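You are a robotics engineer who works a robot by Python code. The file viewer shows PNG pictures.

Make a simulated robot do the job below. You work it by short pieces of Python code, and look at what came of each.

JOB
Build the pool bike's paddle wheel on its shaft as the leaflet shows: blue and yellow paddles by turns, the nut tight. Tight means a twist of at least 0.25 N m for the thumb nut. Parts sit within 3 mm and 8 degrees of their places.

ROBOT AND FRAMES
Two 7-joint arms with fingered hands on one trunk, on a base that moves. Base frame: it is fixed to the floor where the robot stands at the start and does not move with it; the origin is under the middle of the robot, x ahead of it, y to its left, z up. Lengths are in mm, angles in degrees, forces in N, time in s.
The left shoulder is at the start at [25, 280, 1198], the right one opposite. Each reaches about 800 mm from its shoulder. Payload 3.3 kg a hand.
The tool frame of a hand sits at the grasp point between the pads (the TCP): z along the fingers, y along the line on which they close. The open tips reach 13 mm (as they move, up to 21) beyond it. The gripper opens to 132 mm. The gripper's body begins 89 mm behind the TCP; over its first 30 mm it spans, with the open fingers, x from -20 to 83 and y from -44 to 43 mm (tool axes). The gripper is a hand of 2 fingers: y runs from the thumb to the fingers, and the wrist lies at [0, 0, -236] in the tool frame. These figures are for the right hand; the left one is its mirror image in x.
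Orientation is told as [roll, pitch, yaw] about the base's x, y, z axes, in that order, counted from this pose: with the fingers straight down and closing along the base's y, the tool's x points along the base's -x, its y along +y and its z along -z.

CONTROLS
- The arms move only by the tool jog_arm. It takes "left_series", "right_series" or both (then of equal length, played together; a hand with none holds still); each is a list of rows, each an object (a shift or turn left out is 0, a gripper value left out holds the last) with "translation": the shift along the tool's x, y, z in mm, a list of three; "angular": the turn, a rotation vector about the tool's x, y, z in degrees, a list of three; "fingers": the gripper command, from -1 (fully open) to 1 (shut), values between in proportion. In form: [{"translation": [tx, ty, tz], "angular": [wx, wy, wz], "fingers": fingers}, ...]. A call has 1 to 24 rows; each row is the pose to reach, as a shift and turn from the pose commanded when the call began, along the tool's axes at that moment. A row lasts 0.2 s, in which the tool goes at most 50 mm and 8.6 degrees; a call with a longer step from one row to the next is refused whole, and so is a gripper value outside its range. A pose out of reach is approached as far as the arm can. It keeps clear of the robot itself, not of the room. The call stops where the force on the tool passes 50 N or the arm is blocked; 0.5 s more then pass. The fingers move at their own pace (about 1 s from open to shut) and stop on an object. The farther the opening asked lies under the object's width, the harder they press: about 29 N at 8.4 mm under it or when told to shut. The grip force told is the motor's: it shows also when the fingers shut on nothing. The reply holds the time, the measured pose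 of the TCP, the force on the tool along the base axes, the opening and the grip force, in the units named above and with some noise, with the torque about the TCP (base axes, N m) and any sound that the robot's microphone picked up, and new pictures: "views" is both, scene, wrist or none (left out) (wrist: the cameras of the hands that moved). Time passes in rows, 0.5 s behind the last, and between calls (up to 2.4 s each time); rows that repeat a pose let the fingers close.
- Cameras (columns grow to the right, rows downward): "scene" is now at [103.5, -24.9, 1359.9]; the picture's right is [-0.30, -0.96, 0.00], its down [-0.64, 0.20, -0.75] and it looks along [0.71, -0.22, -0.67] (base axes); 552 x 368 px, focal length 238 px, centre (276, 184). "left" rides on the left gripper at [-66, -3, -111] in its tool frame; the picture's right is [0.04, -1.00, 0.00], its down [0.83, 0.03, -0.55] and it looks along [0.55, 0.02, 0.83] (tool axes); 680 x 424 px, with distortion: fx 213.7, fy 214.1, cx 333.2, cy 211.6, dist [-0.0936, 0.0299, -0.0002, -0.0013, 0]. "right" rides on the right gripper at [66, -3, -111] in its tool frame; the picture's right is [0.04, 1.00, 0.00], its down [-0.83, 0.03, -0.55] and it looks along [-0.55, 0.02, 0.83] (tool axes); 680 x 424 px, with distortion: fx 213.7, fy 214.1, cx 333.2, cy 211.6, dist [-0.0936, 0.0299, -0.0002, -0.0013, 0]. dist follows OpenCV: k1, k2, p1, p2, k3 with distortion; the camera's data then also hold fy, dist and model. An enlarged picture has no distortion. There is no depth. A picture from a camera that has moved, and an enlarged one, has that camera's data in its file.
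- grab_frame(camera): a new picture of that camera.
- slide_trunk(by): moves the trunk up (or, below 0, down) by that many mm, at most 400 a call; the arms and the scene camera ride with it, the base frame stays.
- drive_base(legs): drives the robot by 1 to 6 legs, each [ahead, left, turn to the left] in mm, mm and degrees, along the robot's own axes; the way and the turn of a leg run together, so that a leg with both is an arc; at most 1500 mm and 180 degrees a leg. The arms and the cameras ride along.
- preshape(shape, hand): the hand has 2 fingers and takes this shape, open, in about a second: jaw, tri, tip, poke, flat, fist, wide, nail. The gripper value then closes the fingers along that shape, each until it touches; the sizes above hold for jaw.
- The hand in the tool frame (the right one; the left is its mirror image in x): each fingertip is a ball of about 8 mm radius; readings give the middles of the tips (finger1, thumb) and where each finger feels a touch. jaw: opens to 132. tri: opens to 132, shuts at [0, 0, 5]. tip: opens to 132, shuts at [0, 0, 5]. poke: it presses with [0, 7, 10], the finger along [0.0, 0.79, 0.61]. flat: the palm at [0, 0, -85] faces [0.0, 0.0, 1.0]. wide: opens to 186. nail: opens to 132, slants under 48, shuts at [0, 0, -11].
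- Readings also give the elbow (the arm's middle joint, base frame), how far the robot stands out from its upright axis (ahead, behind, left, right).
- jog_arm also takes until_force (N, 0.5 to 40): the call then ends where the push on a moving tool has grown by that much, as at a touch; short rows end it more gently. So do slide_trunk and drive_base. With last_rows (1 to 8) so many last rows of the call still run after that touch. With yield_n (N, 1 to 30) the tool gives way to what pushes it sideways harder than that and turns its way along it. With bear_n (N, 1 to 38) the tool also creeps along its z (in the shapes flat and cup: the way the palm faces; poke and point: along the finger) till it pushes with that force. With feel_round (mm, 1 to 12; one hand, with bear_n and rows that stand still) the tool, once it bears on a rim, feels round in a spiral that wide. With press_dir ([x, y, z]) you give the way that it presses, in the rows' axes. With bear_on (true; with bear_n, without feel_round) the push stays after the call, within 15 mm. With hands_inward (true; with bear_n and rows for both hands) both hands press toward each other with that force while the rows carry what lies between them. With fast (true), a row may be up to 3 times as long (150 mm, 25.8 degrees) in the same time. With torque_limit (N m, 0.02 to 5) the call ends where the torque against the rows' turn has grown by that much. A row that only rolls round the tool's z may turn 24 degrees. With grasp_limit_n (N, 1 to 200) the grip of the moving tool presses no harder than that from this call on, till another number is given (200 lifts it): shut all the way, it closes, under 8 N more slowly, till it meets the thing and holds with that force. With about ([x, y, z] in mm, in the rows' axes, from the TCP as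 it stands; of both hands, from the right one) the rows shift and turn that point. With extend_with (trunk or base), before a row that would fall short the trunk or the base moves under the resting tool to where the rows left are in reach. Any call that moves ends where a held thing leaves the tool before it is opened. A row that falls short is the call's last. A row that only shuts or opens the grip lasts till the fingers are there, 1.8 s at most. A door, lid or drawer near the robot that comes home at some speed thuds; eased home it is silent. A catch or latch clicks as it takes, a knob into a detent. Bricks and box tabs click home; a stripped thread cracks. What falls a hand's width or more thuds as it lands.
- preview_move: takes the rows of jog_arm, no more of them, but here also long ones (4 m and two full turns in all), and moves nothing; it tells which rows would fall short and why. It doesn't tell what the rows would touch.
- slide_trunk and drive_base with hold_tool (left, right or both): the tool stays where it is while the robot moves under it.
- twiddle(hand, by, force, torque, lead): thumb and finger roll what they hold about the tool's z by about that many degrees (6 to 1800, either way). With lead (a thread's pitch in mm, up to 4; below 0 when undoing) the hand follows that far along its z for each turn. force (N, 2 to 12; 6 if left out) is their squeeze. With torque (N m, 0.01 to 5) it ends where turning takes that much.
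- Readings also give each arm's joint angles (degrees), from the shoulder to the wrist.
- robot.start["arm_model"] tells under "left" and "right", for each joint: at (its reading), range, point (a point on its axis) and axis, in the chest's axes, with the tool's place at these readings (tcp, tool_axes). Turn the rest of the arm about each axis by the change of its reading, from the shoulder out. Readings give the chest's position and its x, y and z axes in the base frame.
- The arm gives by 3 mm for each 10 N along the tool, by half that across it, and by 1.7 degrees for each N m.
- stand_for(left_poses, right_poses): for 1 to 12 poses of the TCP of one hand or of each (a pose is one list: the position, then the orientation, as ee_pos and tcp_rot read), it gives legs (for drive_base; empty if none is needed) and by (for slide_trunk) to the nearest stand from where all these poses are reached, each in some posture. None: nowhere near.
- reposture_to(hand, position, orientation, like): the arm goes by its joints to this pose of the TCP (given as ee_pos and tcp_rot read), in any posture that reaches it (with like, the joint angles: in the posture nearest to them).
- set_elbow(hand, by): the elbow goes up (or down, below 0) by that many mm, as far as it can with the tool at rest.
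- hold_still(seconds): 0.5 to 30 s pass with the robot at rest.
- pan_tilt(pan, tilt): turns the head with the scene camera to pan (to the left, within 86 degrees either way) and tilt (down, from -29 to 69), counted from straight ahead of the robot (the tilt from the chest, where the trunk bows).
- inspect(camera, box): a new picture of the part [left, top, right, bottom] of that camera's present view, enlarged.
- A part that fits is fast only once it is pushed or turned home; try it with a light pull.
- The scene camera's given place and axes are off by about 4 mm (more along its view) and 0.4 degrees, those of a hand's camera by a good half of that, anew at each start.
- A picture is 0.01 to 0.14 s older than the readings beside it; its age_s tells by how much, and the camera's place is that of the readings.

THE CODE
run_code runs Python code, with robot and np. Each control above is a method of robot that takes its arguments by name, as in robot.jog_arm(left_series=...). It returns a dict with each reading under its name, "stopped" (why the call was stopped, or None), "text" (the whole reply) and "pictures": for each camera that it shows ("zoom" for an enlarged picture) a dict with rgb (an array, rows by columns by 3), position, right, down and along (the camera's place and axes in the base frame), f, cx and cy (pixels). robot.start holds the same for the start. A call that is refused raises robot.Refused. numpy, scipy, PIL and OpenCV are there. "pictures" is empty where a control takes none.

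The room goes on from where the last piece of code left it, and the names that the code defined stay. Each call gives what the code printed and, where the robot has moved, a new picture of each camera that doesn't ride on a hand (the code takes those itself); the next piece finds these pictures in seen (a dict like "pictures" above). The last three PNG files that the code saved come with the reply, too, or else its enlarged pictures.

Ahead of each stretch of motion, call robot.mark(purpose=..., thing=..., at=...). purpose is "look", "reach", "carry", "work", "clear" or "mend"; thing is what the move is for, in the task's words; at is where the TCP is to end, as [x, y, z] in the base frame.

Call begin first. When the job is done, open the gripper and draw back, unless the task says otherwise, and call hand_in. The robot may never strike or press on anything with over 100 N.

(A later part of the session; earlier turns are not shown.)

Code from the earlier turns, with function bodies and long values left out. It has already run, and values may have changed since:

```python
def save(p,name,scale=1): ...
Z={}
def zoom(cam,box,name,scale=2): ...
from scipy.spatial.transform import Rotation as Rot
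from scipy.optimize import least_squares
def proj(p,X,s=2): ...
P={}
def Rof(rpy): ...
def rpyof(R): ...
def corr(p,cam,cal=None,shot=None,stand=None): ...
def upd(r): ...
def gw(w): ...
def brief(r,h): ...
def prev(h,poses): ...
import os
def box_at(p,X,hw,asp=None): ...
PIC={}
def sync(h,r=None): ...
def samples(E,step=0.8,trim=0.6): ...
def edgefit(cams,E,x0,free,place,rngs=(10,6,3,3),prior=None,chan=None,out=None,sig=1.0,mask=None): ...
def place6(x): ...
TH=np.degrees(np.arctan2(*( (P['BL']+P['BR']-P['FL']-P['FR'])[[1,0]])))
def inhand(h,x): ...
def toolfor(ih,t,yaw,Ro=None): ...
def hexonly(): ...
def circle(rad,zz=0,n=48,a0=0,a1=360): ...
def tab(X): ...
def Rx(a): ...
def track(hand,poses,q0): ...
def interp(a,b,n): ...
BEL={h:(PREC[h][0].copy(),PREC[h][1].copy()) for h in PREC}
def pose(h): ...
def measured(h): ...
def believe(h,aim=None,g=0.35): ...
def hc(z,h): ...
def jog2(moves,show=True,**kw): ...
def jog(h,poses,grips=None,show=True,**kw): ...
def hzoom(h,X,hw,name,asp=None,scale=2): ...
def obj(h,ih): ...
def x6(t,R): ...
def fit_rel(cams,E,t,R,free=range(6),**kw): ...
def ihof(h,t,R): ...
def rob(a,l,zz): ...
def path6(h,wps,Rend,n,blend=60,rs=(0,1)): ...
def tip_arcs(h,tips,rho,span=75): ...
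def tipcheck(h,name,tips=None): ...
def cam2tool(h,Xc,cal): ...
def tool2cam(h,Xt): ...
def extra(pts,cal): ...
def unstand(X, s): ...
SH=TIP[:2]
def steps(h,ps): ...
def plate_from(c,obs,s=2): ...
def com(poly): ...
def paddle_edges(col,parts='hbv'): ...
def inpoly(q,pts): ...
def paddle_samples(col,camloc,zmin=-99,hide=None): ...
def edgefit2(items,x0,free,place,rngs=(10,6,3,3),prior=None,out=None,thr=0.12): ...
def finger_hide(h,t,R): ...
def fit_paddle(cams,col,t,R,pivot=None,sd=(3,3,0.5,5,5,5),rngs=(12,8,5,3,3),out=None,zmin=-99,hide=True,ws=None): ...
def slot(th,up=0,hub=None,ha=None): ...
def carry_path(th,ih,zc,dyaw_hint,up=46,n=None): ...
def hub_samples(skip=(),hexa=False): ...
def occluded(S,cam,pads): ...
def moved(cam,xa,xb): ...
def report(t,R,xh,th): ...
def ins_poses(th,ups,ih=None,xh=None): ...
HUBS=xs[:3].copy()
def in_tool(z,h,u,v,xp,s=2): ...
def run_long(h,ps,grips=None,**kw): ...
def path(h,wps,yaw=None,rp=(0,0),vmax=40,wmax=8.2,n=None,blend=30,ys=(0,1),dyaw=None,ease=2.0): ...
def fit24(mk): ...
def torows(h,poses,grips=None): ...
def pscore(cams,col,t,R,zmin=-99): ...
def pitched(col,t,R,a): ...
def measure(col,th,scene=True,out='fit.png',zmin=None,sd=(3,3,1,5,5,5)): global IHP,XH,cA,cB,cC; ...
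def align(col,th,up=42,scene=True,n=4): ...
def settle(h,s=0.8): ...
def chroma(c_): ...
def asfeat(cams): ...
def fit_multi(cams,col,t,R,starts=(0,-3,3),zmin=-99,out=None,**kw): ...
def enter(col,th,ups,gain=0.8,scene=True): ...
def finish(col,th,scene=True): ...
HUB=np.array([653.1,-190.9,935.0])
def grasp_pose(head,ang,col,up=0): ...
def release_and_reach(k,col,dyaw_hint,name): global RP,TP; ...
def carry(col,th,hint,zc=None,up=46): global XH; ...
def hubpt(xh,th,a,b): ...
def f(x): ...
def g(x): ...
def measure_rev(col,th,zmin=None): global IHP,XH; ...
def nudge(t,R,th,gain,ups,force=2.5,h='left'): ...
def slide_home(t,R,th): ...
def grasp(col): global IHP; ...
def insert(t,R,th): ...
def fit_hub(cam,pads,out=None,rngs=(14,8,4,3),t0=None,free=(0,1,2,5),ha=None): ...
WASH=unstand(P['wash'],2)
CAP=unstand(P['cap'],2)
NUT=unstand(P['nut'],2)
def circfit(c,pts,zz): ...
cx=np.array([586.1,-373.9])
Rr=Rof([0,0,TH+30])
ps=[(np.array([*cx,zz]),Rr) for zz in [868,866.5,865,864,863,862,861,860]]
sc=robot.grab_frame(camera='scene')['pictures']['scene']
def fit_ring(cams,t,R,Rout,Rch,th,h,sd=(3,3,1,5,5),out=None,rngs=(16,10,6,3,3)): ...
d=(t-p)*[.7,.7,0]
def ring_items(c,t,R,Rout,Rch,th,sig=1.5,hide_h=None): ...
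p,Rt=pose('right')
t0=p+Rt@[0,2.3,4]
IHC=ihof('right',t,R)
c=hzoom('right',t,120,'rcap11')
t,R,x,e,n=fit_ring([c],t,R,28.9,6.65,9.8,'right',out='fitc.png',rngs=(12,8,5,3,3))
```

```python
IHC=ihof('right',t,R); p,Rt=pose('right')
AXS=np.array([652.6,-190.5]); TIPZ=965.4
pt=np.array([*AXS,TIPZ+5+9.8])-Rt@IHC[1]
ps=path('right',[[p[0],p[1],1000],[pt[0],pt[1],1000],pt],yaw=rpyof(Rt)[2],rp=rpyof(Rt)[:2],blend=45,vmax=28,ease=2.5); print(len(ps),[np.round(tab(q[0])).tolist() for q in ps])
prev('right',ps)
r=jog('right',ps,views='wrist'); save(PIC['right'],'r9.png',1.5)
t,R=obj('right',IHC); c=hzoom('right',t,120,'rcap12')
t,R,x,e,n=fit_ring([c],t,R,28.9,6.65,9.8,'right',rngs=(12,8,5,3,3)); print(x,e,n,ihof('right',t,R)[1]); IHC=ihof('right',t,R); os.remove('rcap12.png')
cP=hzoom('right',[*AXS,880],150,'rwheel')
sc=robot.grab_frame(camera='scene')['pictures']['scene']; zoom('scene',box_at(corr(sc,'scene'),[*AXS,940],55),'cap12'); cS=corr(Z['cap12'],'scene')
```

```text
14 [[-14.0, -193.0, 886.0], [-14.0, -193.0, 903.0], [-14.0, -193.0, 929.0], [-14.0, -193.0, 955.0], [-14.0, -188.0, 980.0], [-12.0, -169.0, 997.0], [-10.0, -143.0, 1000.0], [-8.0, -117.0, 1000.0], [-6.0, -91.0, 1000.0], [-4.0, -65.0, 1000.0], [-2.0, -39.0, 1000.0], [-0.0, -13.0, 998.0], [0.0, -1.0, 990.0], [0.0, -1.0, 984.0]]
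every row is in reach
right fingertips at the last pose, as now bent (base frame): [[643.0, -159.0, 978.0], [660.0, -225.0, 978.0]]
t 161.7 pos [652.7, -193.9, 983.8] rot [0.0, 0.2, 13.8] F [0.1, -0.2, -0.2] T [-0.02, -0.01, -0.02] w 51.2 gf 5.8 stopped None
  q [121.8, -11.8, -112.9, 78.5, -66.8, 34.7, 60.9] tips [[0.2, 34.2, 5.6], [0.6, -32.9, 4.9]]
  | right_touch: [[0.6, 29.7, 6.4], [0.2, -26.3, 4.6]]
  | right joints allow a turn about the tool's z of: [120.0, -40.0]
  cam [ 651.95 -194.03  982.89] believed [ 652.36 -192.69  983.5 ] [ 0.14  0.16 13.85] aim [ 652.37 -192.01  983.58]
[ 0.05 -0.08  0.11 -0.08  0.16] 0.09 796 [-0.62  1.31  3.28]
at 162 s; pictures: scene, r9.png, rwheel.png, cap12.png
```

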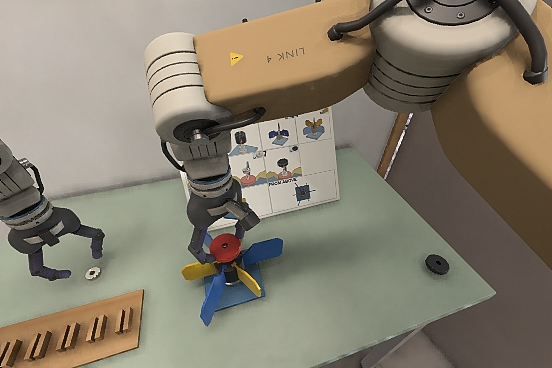

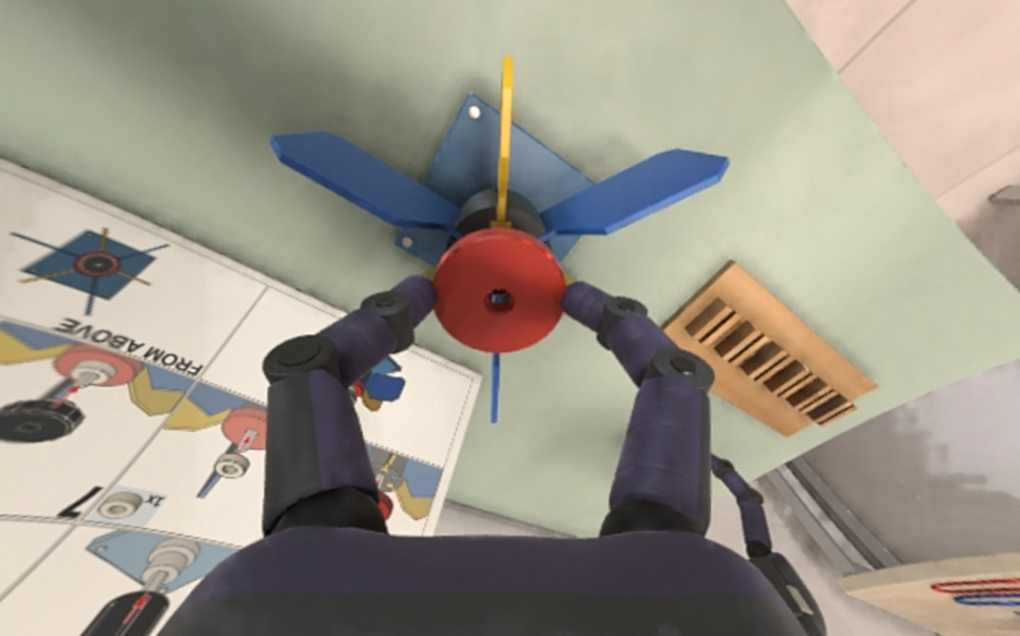

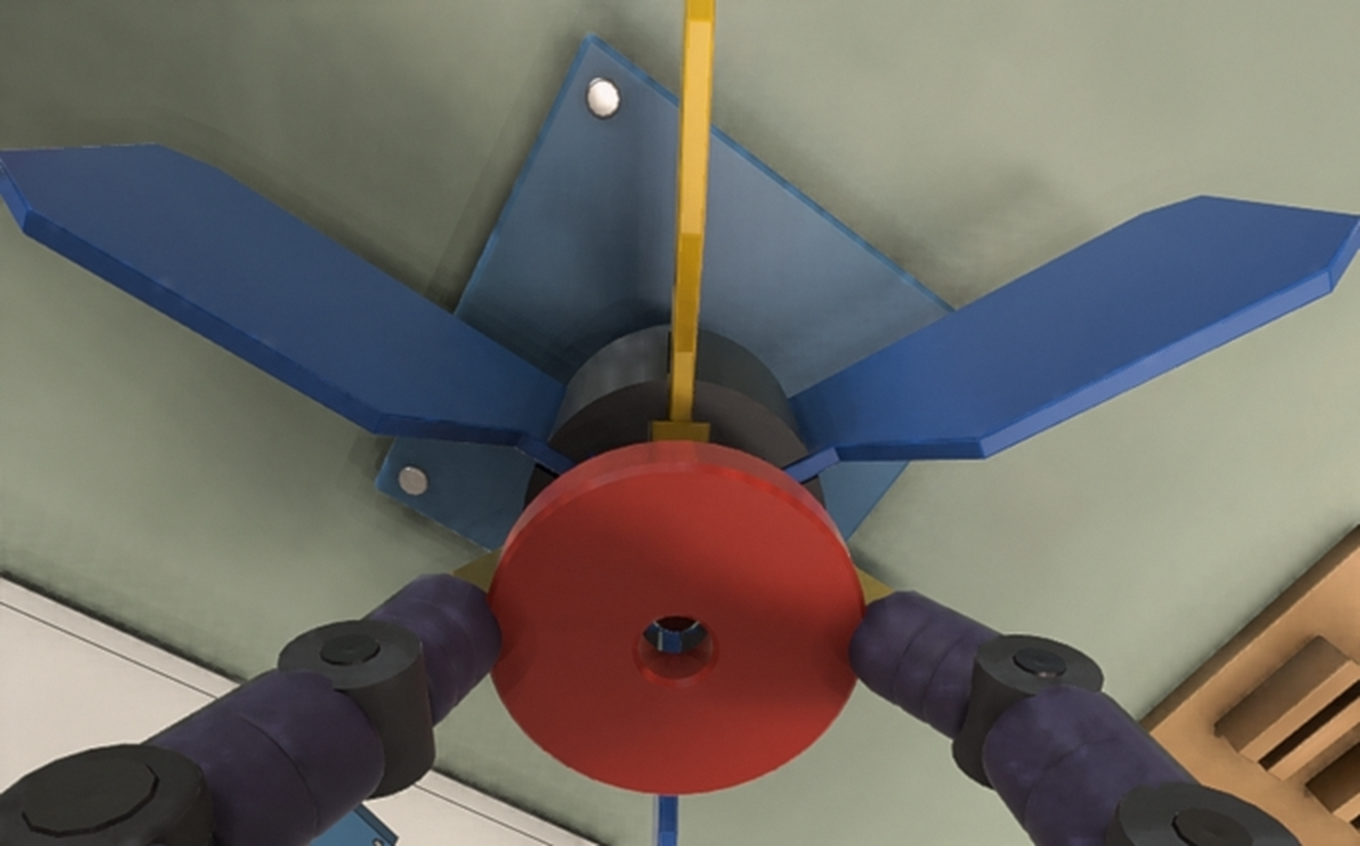

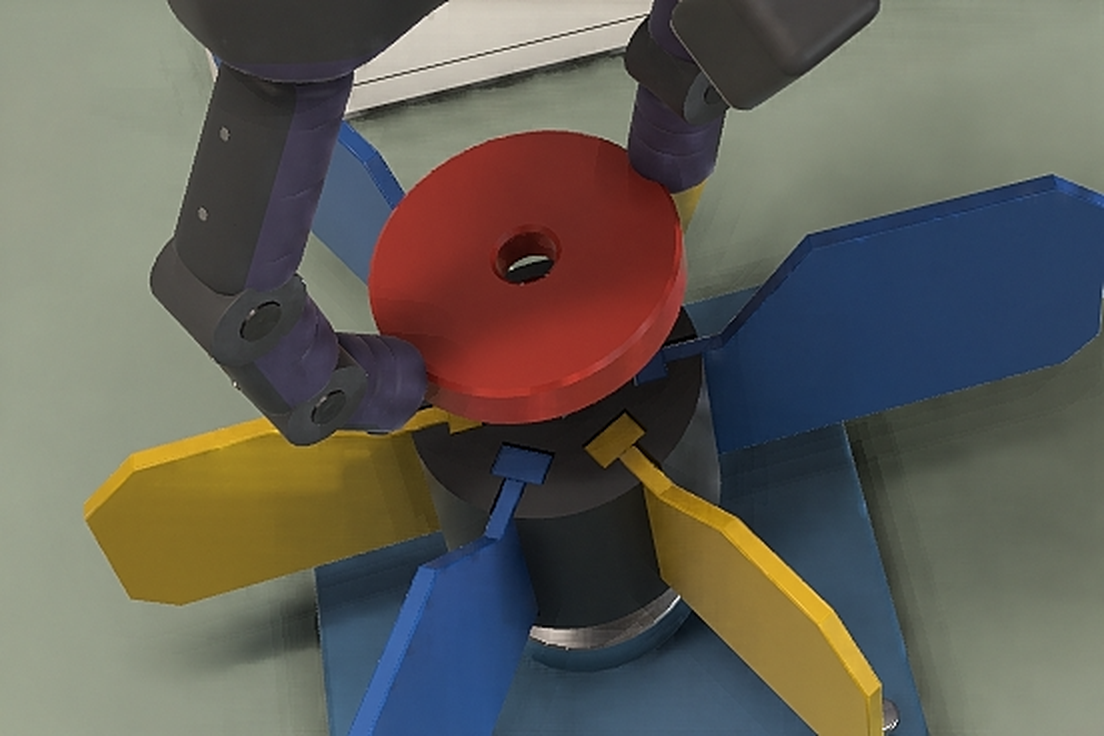

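```python
def axis_from(c,screws,pts,x0=None):
    def f(x):
        xh=np.array([*x,0,0,13.8]); res=[]
        for k,uv in screws.items(): res.append(proj(c,xh[:3]+(P[k]-[*P['tip'][:2],P['collar'][2]+45]))[0]-uv)
        for th,a,b,uv in pts: res.append(proj(c,hubpt(xh,th,a,b))[0]-uv)
        return np.concatenate(res)
    s=least_squares(f,HUB); return s.x,np.round(s.fun,1)
print('hand',axis_from(cP,{'FR':(603,98),'BR':(413,480)},[(-150,21.3,5,(651,421)),(-150,21.3,-5,(710,423)),(-150,28.9,0,(682,380))]))
print('cap top/bottom (hand)',t,t+R@[0,0,-9.8])
xs,e,n=fit_hub(corr(Z['wheel'],'scene'),[],t0=HUBS); print('scene hub (before)',xs,e)
print('scene',axis_from(cS,{},[(150,15.3,-5,(503,445)),(150,15.3,5,(552,454)),(150,21.3,-5,(492,475)),(150,21.3,5,(543,485)),(-150,21.3,-5,(600,467)),(-150,21.3,5,(644,431)),(-150,15.3,5,(625,412)),(-150,15.3,-5,(584,448))]))
ts,Rs_,x,e,n=fit_ring([cS],t,R,28.9,6.65,9.8,'right',rngs=(16,10,5,3,3),out='fitc.png'); print('scene cap',ts,ts+Rs_@[0,0,-9.8],x,e)
```

```text
hand (array([ 653.24, -190.89,  934.09]), array([-1. , -0.2,  0.3, -0.3,  1.8,  0.5, -1.7,  0.8,  0.5, -0.8]))
cap top/bottom (hand) [ 652.63 -191.27  980.22] [ 652.44 -191.39  970.43]
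scene hub (before) [ 651.64 -189.88  936.55    0.      0.     13.61] 0.4
scene (array([ 656.84, -191.45,  927.69]), array([ 0.5,  0.8, -0.8,  2.1, -0.2, -1.8, -3. , -1.3,  4.4, -1. , -0.5,  0.9, -1.1,  1.3,  0.8, -1. ]))
scene cap [ 651.41 -190.16  980.3 ] [ 651.45 -190.31  970.5 ] [-1.22  1.11  0.06 -0.16 -1.39] 0.13
at 162 s; pictures: fitc.png
```

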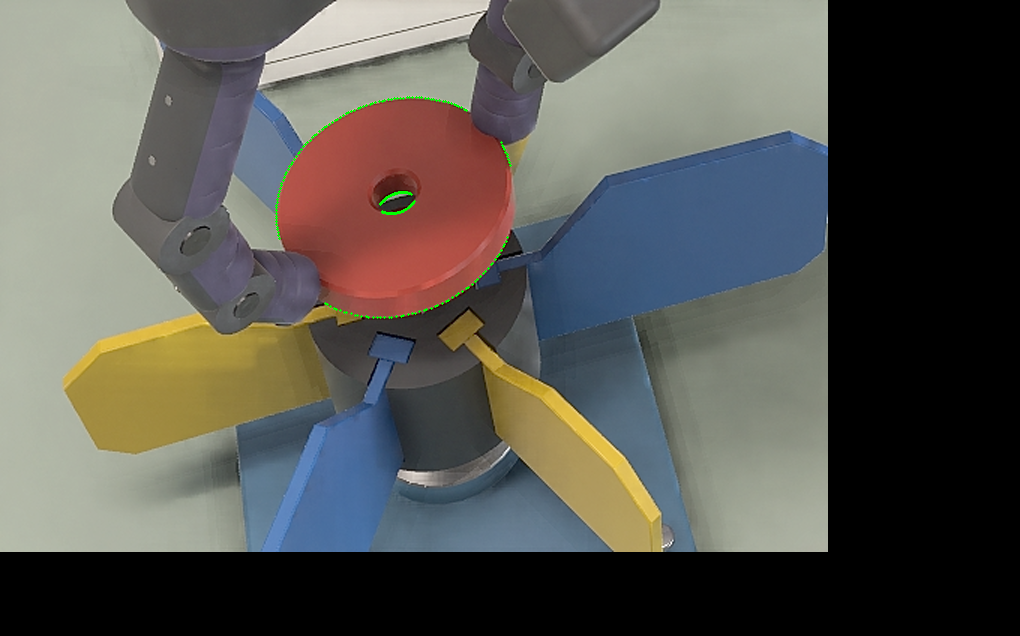

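```python
p,Rt=pose('right'); d=np.array([0.5,0.45,0])
dz=[1.5,3.5,5,6.5,8,10,13,17,22,27,31,33.5,35.2,36.4,37.4,38.2]
r=jog('right',[(p+d*min(1,(i+1)/2)-[0,0,u],Rt) for i,u in enumerate(dz)],until_force=2.5,views='wrist')
t,R=obj('right',IHC); c=hzoom('right',t,130,'rcap13')
t,R,x,e,n=fit_ring([c],t,R,28.9,6.65,9.8,'right',rngs=(12,8,5,3,3)); print(x,e,n,t)
sc=robot.grab_frame(camera='scene')['pictures']['scene']; zoom('scene',box_at(corr(sc,'scene'),[*AXS,940],55),'cap13')
```

```text
t 165.3 pos [652.8, -193.1, 948.7] rot [0.0, 0.2, 13.8] F [-0.2, -0.4, 1.6] T [-0.03, 0.02, 0.02] w 45.3 gf 5.9 stopped stopped in row 15 (right hand): the force on the tool changed by as much as was asked; the commanded pose now lies on the row's line, as far along as the tool got
  q [116.9, -12.3, -114.3, 79.0, -65.0, 29.9, 62.0] tips [[0.3, 31.3, 4.8], [0.4, -29.8, 5.4]]
  | right_touch: [[-0.5, 28.1, 5.6], [0.7, -26.4, 4.6]]
  | right joints allow a turn about the tool's z of: [120.0, -50.0]
  | stopped in row 15 (right hand): the force on the tool changed by as much as was asked; the commanded pose now lies on the row's line, as far along as the tool got
  cam [ 652.38 -192.7   946.57] believed [ 652.59 -192.9   947.64] [ 0.    0.15 13.79] aim [ 652.86 -192.24  945.3 ]
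[-0.14 -0.64  1.83  0.99 -0.53] 0.13 792 [ 652.77 -192.09  946.2 ]
at 165 s; pictures: scene, rcap13.png, cap13.png
```

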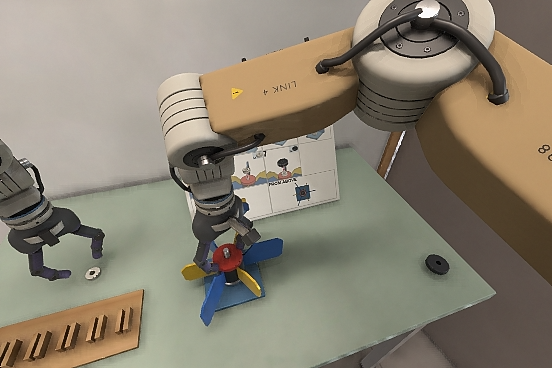

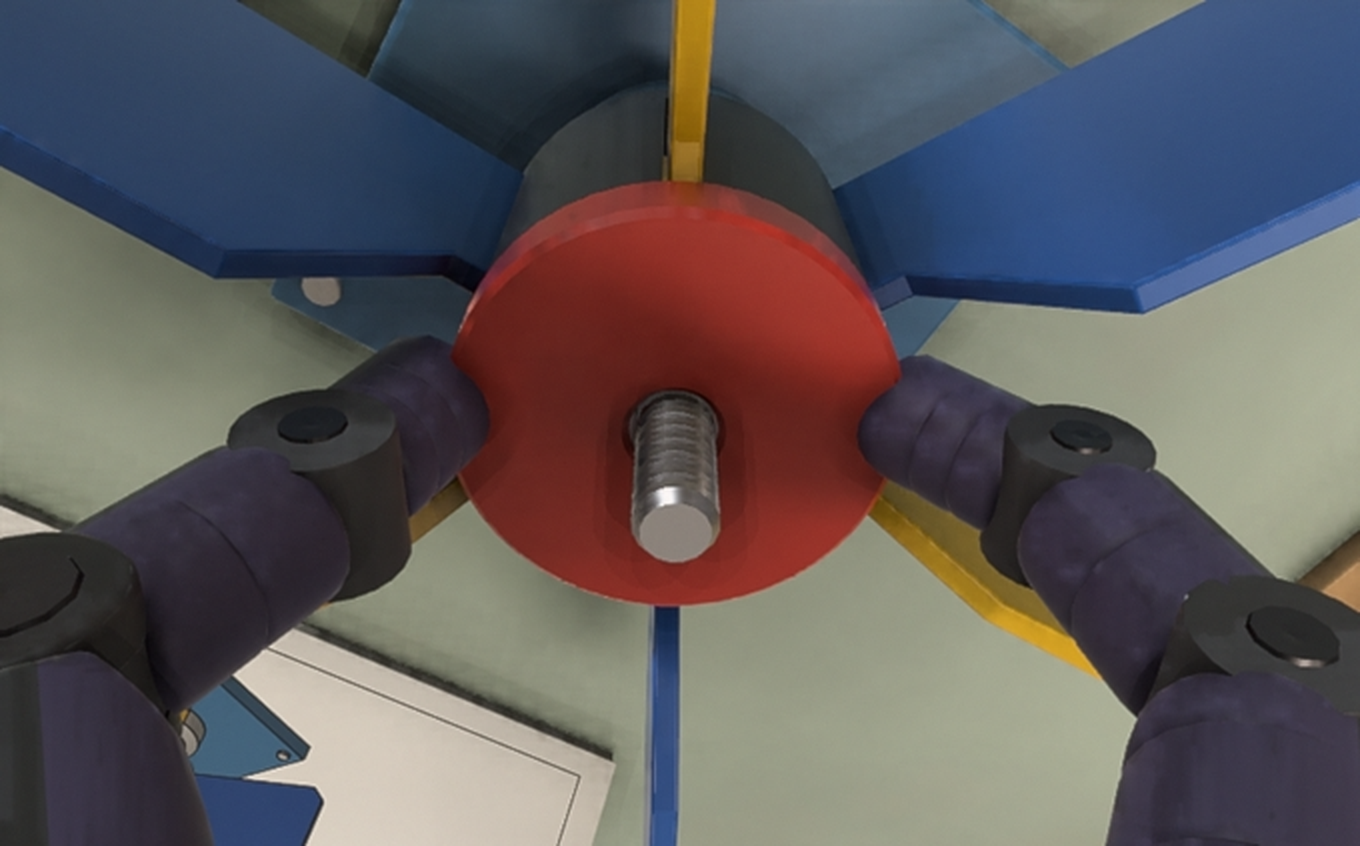

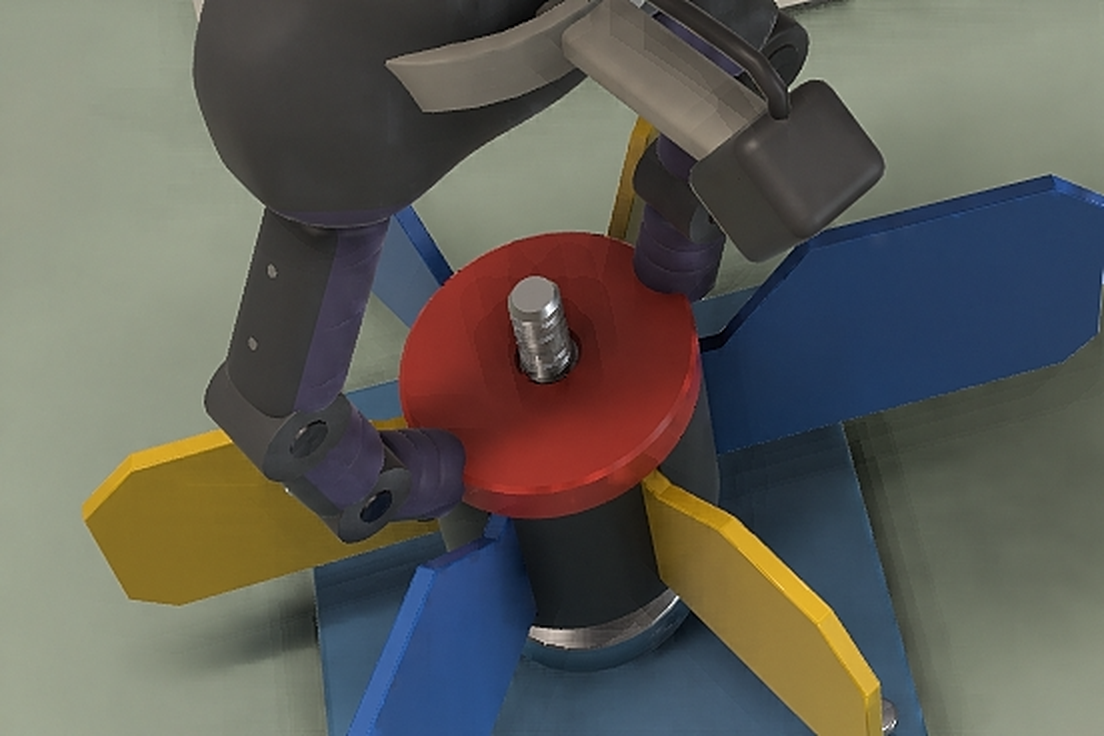

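```python
import inspect as _i
sc=robot.grab_frame(camera='scene')['pictures']['scene']; save(sc,'scene.png',2)
r=robot.grab_frame(camera='right'); PIC['right']=r['pictures']['right']; save(PIC['right'],'right.png',2)
r=robot.grab_frame(camera='left'); PIC['left']=r['pictures']['left']; save(PIC['left'],'left.png',2)
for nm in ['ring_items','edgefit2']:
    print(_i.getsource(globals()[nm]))
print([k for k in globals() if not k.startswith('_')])
```

```text
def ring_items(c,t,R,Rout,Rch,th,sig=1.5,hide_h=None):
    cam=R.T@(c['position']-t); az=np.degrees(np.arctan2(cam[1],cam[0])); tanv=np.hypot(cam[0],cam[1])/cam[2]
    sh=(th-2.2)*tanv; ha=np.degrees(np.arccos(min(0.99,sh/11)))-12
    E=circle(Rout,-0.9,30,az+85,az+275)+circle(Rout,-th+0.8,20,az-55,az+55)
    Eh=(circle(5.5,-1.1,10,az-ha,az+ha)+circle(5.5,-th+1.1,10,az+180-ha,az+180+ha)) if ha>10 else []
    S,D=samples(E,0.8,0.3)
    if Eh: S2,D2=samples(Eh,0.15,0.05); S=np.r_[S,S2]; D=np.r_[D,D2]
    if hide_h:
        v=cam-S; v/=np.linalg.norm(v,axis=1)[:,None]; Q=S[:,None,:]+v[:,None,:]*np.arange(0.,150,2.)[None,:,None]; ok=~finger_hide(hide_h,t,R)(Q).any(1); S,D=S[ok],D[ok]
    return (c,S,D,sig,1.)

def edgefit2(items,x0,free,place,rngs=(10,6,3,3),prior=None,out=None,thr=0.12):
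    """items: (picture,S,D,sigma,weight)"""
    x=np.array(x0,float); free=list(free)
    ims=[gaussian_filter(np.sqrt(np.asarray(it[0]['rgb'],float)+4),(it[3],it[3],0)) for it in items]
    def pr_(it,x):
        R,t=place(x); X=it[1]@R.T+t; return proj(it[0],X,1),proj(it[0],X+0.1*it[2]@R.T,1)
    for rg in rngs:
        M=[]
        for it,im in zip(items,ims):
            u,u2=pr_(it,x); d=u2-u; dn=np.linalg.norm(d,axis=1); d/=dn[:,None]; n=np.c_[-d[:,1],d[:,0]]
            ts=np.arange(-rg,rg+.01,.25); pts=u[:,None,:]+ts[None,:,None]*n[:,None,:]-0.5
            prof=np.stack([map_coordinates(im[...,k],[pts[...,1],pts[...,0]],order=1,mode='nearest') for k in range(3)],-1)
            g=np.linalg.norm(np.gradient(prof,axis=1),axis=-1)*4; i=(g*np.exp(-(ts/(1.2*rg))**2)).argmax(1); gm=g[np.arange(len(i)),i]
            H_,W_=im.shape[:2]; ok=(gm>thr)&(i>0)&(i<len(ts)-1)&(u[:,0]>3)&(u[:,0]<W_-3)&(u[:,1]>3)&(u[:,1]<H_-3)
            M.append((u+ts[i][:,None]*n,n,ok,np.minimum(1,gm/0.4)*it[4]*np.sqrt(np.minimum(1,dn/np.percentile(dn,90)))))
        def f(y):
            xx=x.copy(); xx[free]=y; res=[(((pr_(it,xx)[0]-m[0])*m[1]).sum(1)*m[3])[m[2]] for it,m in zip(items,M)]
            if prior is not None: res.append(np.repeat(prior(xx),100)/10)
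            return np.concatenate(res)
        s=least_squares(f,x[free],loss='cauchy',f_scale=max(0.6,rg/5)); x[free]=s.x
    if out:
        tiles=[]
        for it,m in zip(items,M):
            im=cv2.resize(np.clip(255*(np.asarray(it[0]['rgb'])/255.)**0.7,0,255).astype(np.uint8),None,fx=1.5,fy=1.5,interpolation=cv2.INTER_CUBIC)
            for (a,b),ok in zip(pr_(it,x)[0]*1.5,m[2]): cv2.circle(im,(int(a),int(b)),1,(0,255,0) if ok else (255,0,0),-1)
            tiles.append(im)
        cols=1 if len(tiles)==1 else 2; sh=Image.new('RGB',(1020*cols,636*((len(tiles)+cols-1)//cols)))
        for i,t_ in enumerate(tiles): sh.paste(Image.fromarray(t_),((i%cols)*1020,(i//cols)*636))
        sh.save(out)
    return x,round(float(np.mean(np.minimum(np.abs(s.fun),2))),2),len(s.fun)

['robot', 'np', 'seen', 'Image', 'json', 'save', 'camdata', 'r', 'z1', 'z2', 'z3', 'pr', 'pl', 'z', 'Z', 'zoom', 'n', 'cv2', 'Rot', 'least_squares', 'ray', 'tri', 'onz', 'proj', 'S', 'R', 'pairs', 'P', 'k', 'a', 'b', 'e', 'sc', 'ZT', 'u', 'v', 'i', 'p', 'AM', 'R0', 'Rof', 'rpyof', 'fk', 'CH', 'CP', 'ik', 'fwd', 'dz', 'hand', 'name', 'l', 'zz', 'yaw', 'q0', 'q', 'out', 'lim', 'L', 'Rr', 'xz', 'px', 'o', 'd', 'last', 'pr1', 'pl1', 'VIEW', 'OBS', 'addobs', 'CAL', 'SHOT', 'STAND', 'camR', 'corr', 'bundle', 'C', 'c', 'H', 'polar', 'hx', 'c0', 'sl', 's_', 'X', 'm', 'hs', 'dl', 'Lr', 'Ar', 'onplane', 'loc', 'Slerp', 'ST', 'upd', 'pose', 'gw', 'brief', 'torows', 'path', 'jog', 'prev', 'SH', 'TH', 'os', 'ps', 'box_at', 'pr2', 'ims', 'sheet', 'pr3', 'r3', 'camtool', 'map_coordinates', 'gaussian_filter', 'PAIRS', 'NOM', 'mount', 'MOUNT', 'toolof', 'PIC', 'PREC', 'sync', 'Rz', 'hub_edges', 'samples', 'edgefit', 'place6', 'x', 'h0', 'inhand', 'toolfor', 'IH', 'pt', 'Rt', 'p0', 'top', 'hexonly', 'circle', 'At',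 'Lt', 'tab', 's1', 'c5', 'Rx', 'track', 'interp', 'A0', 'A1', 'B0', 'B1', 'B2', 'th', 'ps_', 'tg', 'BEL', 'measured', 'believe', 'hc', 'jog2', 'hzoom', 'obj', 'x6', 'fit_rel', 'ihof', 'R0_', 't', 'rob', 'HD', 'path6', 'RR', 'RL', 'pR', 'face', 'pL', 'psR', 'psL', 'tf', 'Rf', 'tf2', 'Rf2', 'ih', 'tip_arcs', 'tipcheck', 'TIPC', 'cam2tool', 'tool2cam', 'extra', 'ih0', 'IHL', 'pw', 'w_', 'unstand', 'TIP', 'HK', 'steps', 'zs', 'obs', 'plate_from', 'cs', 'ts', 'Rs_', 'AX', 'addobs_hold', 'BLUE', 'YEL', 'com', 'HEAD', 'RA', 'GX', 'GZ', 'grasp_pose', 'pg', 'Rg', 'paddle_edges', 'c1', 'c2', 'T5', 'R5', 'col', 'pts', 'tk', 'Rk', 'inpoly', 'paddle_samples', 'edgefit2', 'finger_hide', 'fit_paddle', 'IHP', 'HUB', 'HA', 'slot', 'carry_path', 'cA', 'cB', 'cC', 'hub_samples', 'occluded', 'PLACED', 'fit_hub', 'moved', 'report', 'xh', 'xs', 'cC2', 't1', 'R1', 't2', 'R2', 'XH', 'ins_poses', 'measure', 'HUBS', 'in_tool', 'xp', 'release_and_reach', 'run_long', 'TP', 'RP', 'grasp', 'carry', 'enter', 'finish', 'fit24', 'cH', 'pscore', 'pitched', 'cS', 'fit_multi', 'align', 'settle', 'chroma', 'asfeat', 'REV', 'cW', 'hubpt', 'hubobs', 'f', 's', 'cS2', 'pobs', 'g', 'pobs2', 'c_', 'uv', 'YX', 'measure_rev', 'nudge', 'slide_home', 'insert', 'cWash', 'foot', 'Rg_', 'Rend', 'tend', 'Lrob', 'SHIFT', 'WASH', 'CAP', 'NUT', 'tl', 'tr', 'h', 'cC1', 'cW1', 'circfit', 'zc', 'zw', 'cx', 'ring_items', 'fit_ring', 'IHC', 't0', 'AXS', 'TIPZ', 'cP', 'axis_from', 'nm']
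at 165 s; pictures: scene.png, right.png, left.png
```

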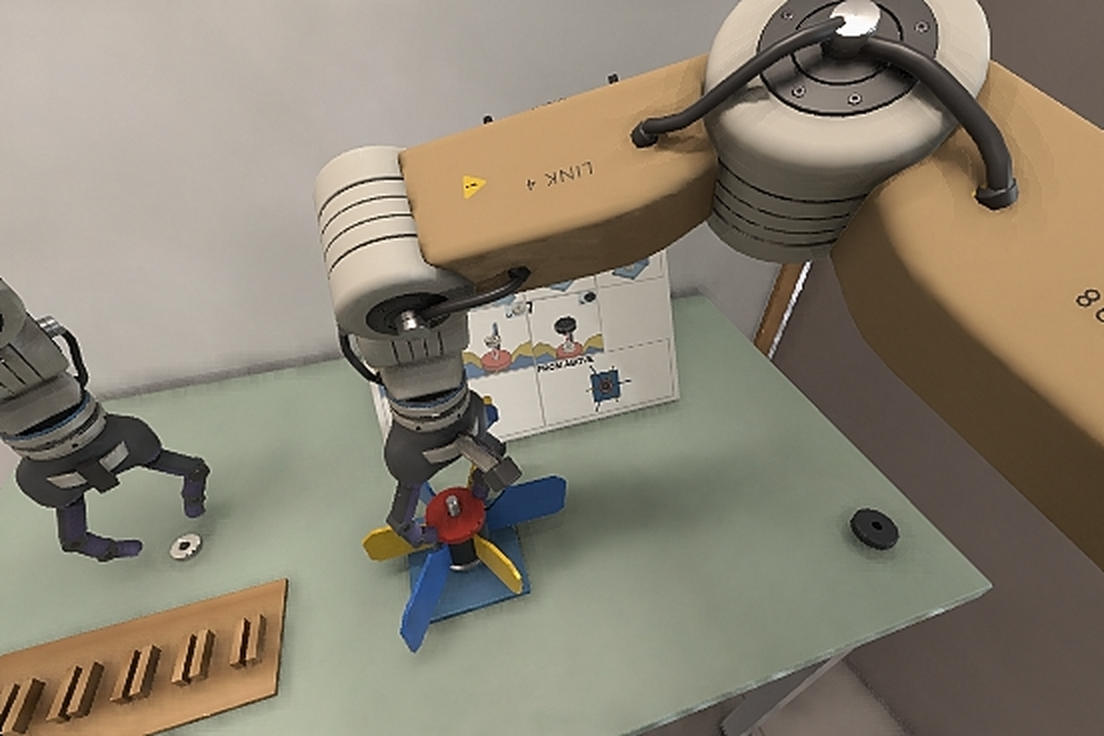

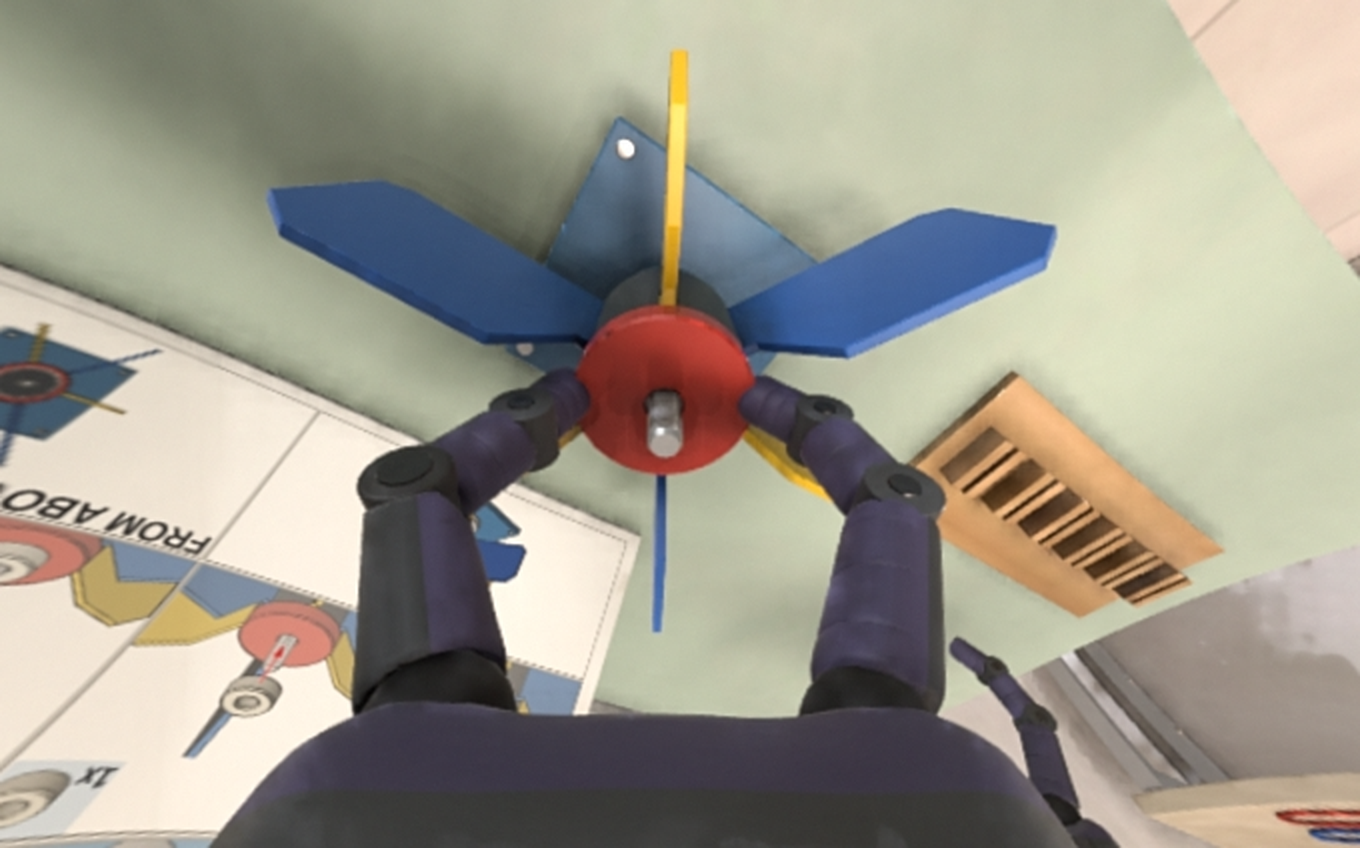

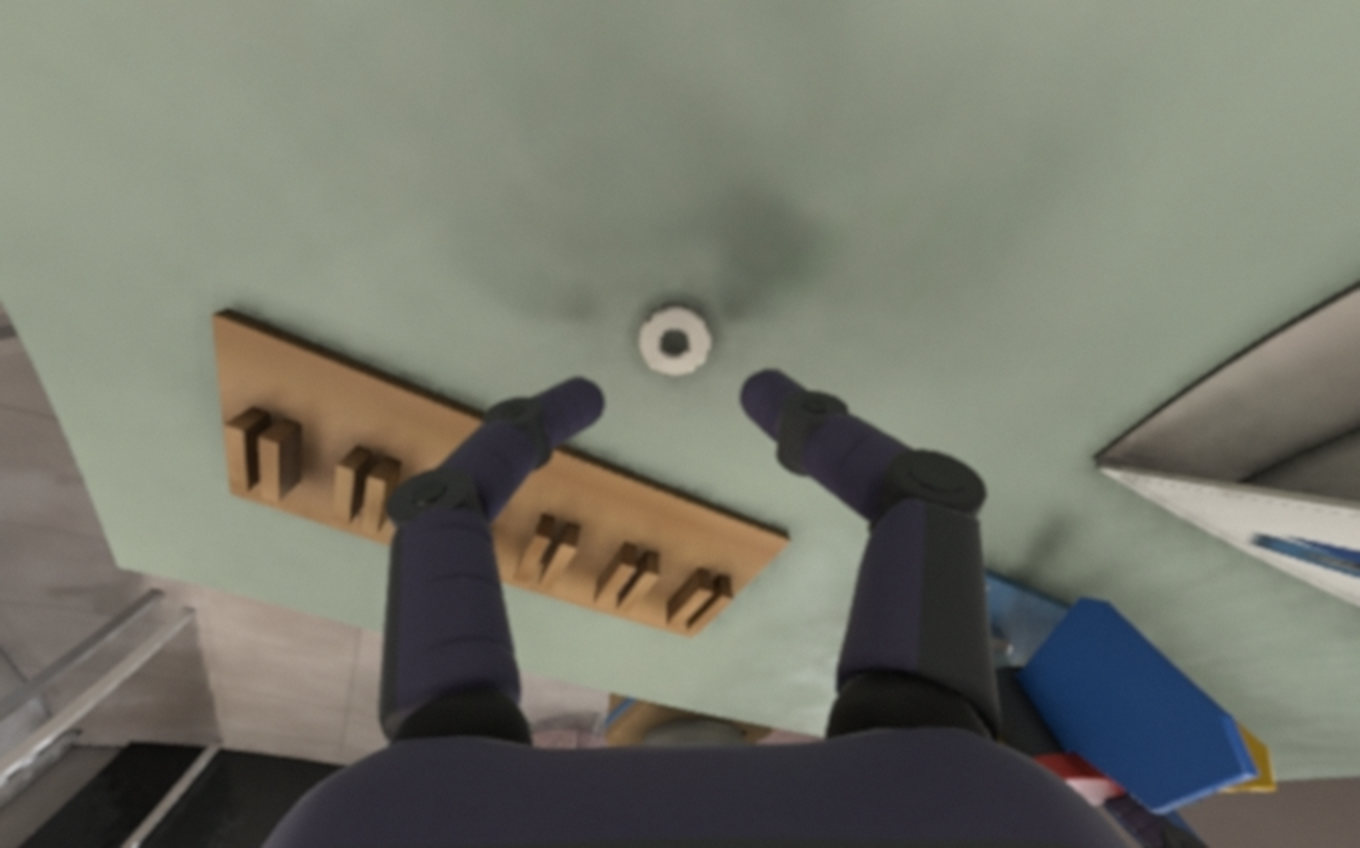

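```python
robot.mark(purpose='clear',thing='red cap',at=[652.6,-192.9,1005.0])
r=upd(robot.preshape(shape='tip',hand='right')); brief(r,'right')
sync('right',r); believe('right',BEL['right'],g=0.3); print(BEL['right'][0],rpyof(BEL['right'][1]))
c=hzoom('right',np.array([*AXS,945.]),90,'cap_r')
for yaw in (14,-16,-46,-76):
    print('yaw',yaw); prev('right',[(np.array([652.6,-192.9,1010]),Rof([0,0,13.8])),(np.array([NUT[0],NUT[1],930]),Rof([0,0,yaw])),(np.array([NUT[0],NUT[1],870]),Rof([0,0,yaw]))])
```

```text
t 166.2 pos [652.7, -193.1, 948.5] rot [0.0, 0.2, 13.8] F [-0.1, -0.4, 0.0] T [0.0, 0.01, -0.02] w 122.5 gf 0.0 stopped None
  q [116.9, -12.3, -114.3, 79.0, -65.0, 29.8, 62.1] tips [[1.2, 73.7, 5.8], [-0.7, -71.8, 4.6]]
[ 652.56 -192.9   947.58] [ 0.    0.15 13.79]
yaw 14
every row is in reach
right fingertips at the last pose, as now bent (base frame): [[401.0, -524.0, 863.0], [437.0, -666.0, 863.0]]
yaw -16
every row is in reach
right fingertips at the last pose, as now bent (base frame): [[439.0, -524.0, 864.0], [399.0, -666.0, 863.0]]
yaw -46
every row is in reach
right fingertips at the last pose, as now bent (base frame): [[471.0, -544.0, 864.0], [366.0, -646.0, 863.0]]
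yaw -76
every row is in reach
right fingertips at the last pose, as now bent (base frame): [[490.0, -577.0, 864.0], [347.0, -612.0, 863.0]]
at 166 s; pictures: scene, cap_r.png
```

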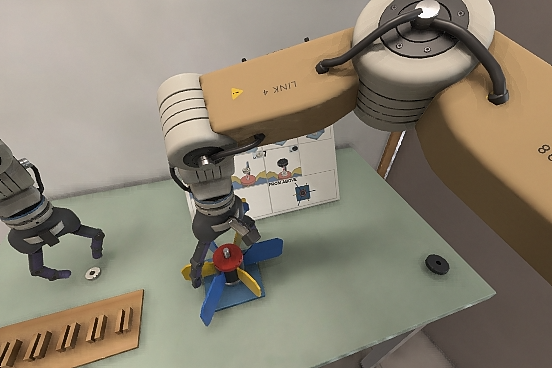

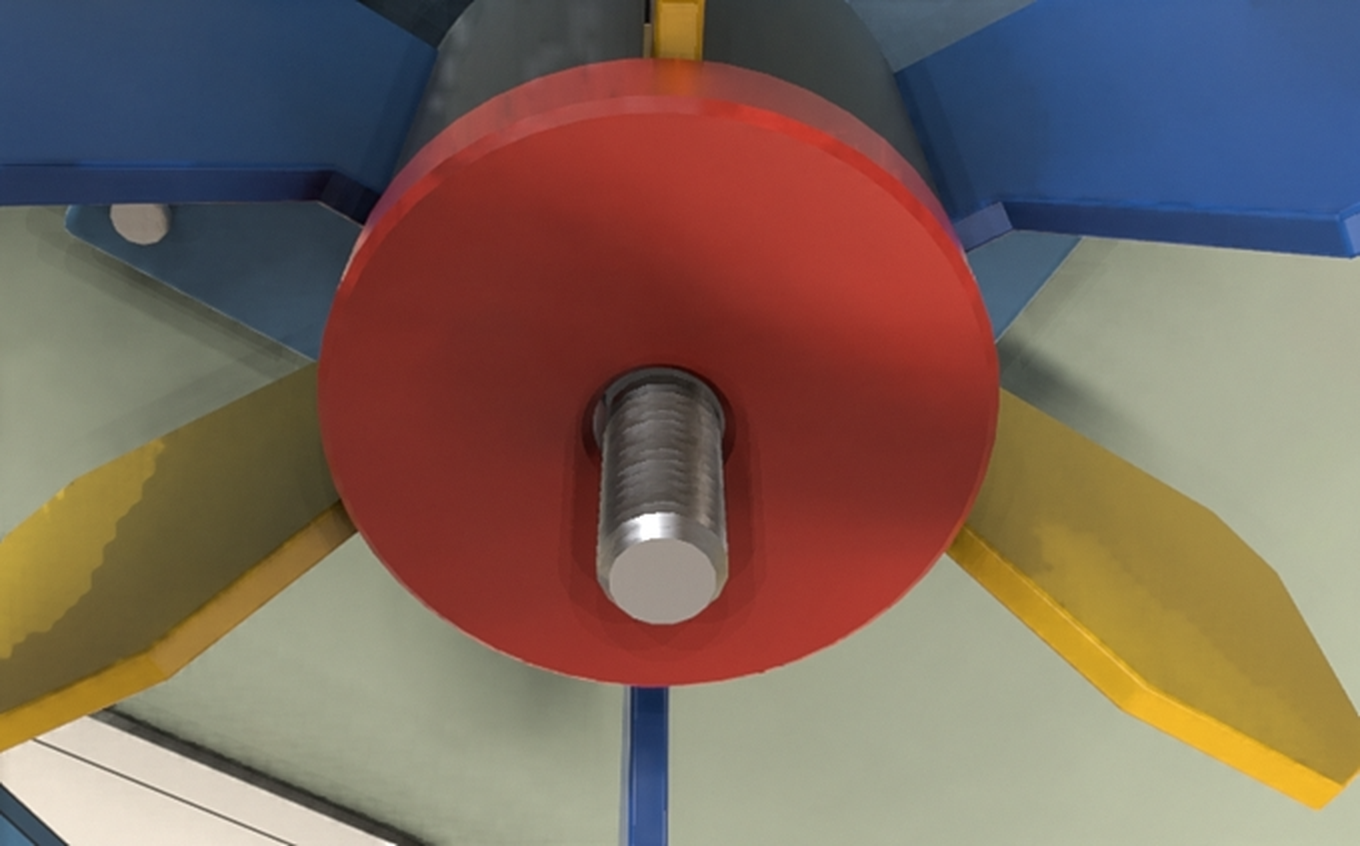

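```python
cCap=c
tc,Rc_,x,e,n=fit_ring([cCap],np.array([*AXS,944.8]),np.eye(3),29,1,9.8,'right',sd=(3,3,3,2,2),out='fit.png',rngs=(12,8,5,3,3)); print('cap',tc,Rc_[:,2],e,n)
for zz in (964,965.4,967):
    print(zz,circfit(cCap,[(608,581),(717,581),(662,539),(662,624),(624,551),(700,551),(624,611),(700,611)],zz))
robot.mark(purpose='reach',thing='white washer',at=[float(WASH[0]),float(WASH[1]),862.0])
r=upd(robot.preshape(shape='nail',hand='left')); brief(r,'left')
sync('left',r); believe('left',BEL['left'],g=0.3); print(BEL['left'][0],rpyof(BEL['left'][1]))
cW2=hzoom('left',WASH,45,'wash_l')
tw,Rw,x,e,n=fit_ring([cW2],WASH,np.eye(3),14,1,8.4,'left',sd=(3,3,0.3,0.3,0.3),out='fit2.png',rngs=(16,10,6,3,3)); print('washer',tw,e,n)
```

```text
cap [ 652.89 -192.09  946.02] [0.01 0.   1.  ] 0.12 816
964 [ 655.42 -191.06    4.07]
965.4 [ 654.43 -191.34    4.01]
967 [ 653.3  -191.67    3.94]
t 167.2 pos [831.8, 65.4, 904.3] rot [-0.2, 0.0, 13.9] F [-0.5, -0.3, -0.1] T [0.01, 0.01, 0.01] w 131.3 gf 0.0 stopped None
  q [110.4, 23.6, -126.8, 75.2, -65.9, 23.7, -98.5] tips [[-0.2, 73.2, 6.2], [-0.1, -73.9, 4.8]]
[832.49  67.01 904.02] [-0.16 -0.04 13.94]
washer [833.88  65.88 859.57] 0.13 760
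at 167 s; pictures: scene, fit.png, wash_l.png, fit2.png
```

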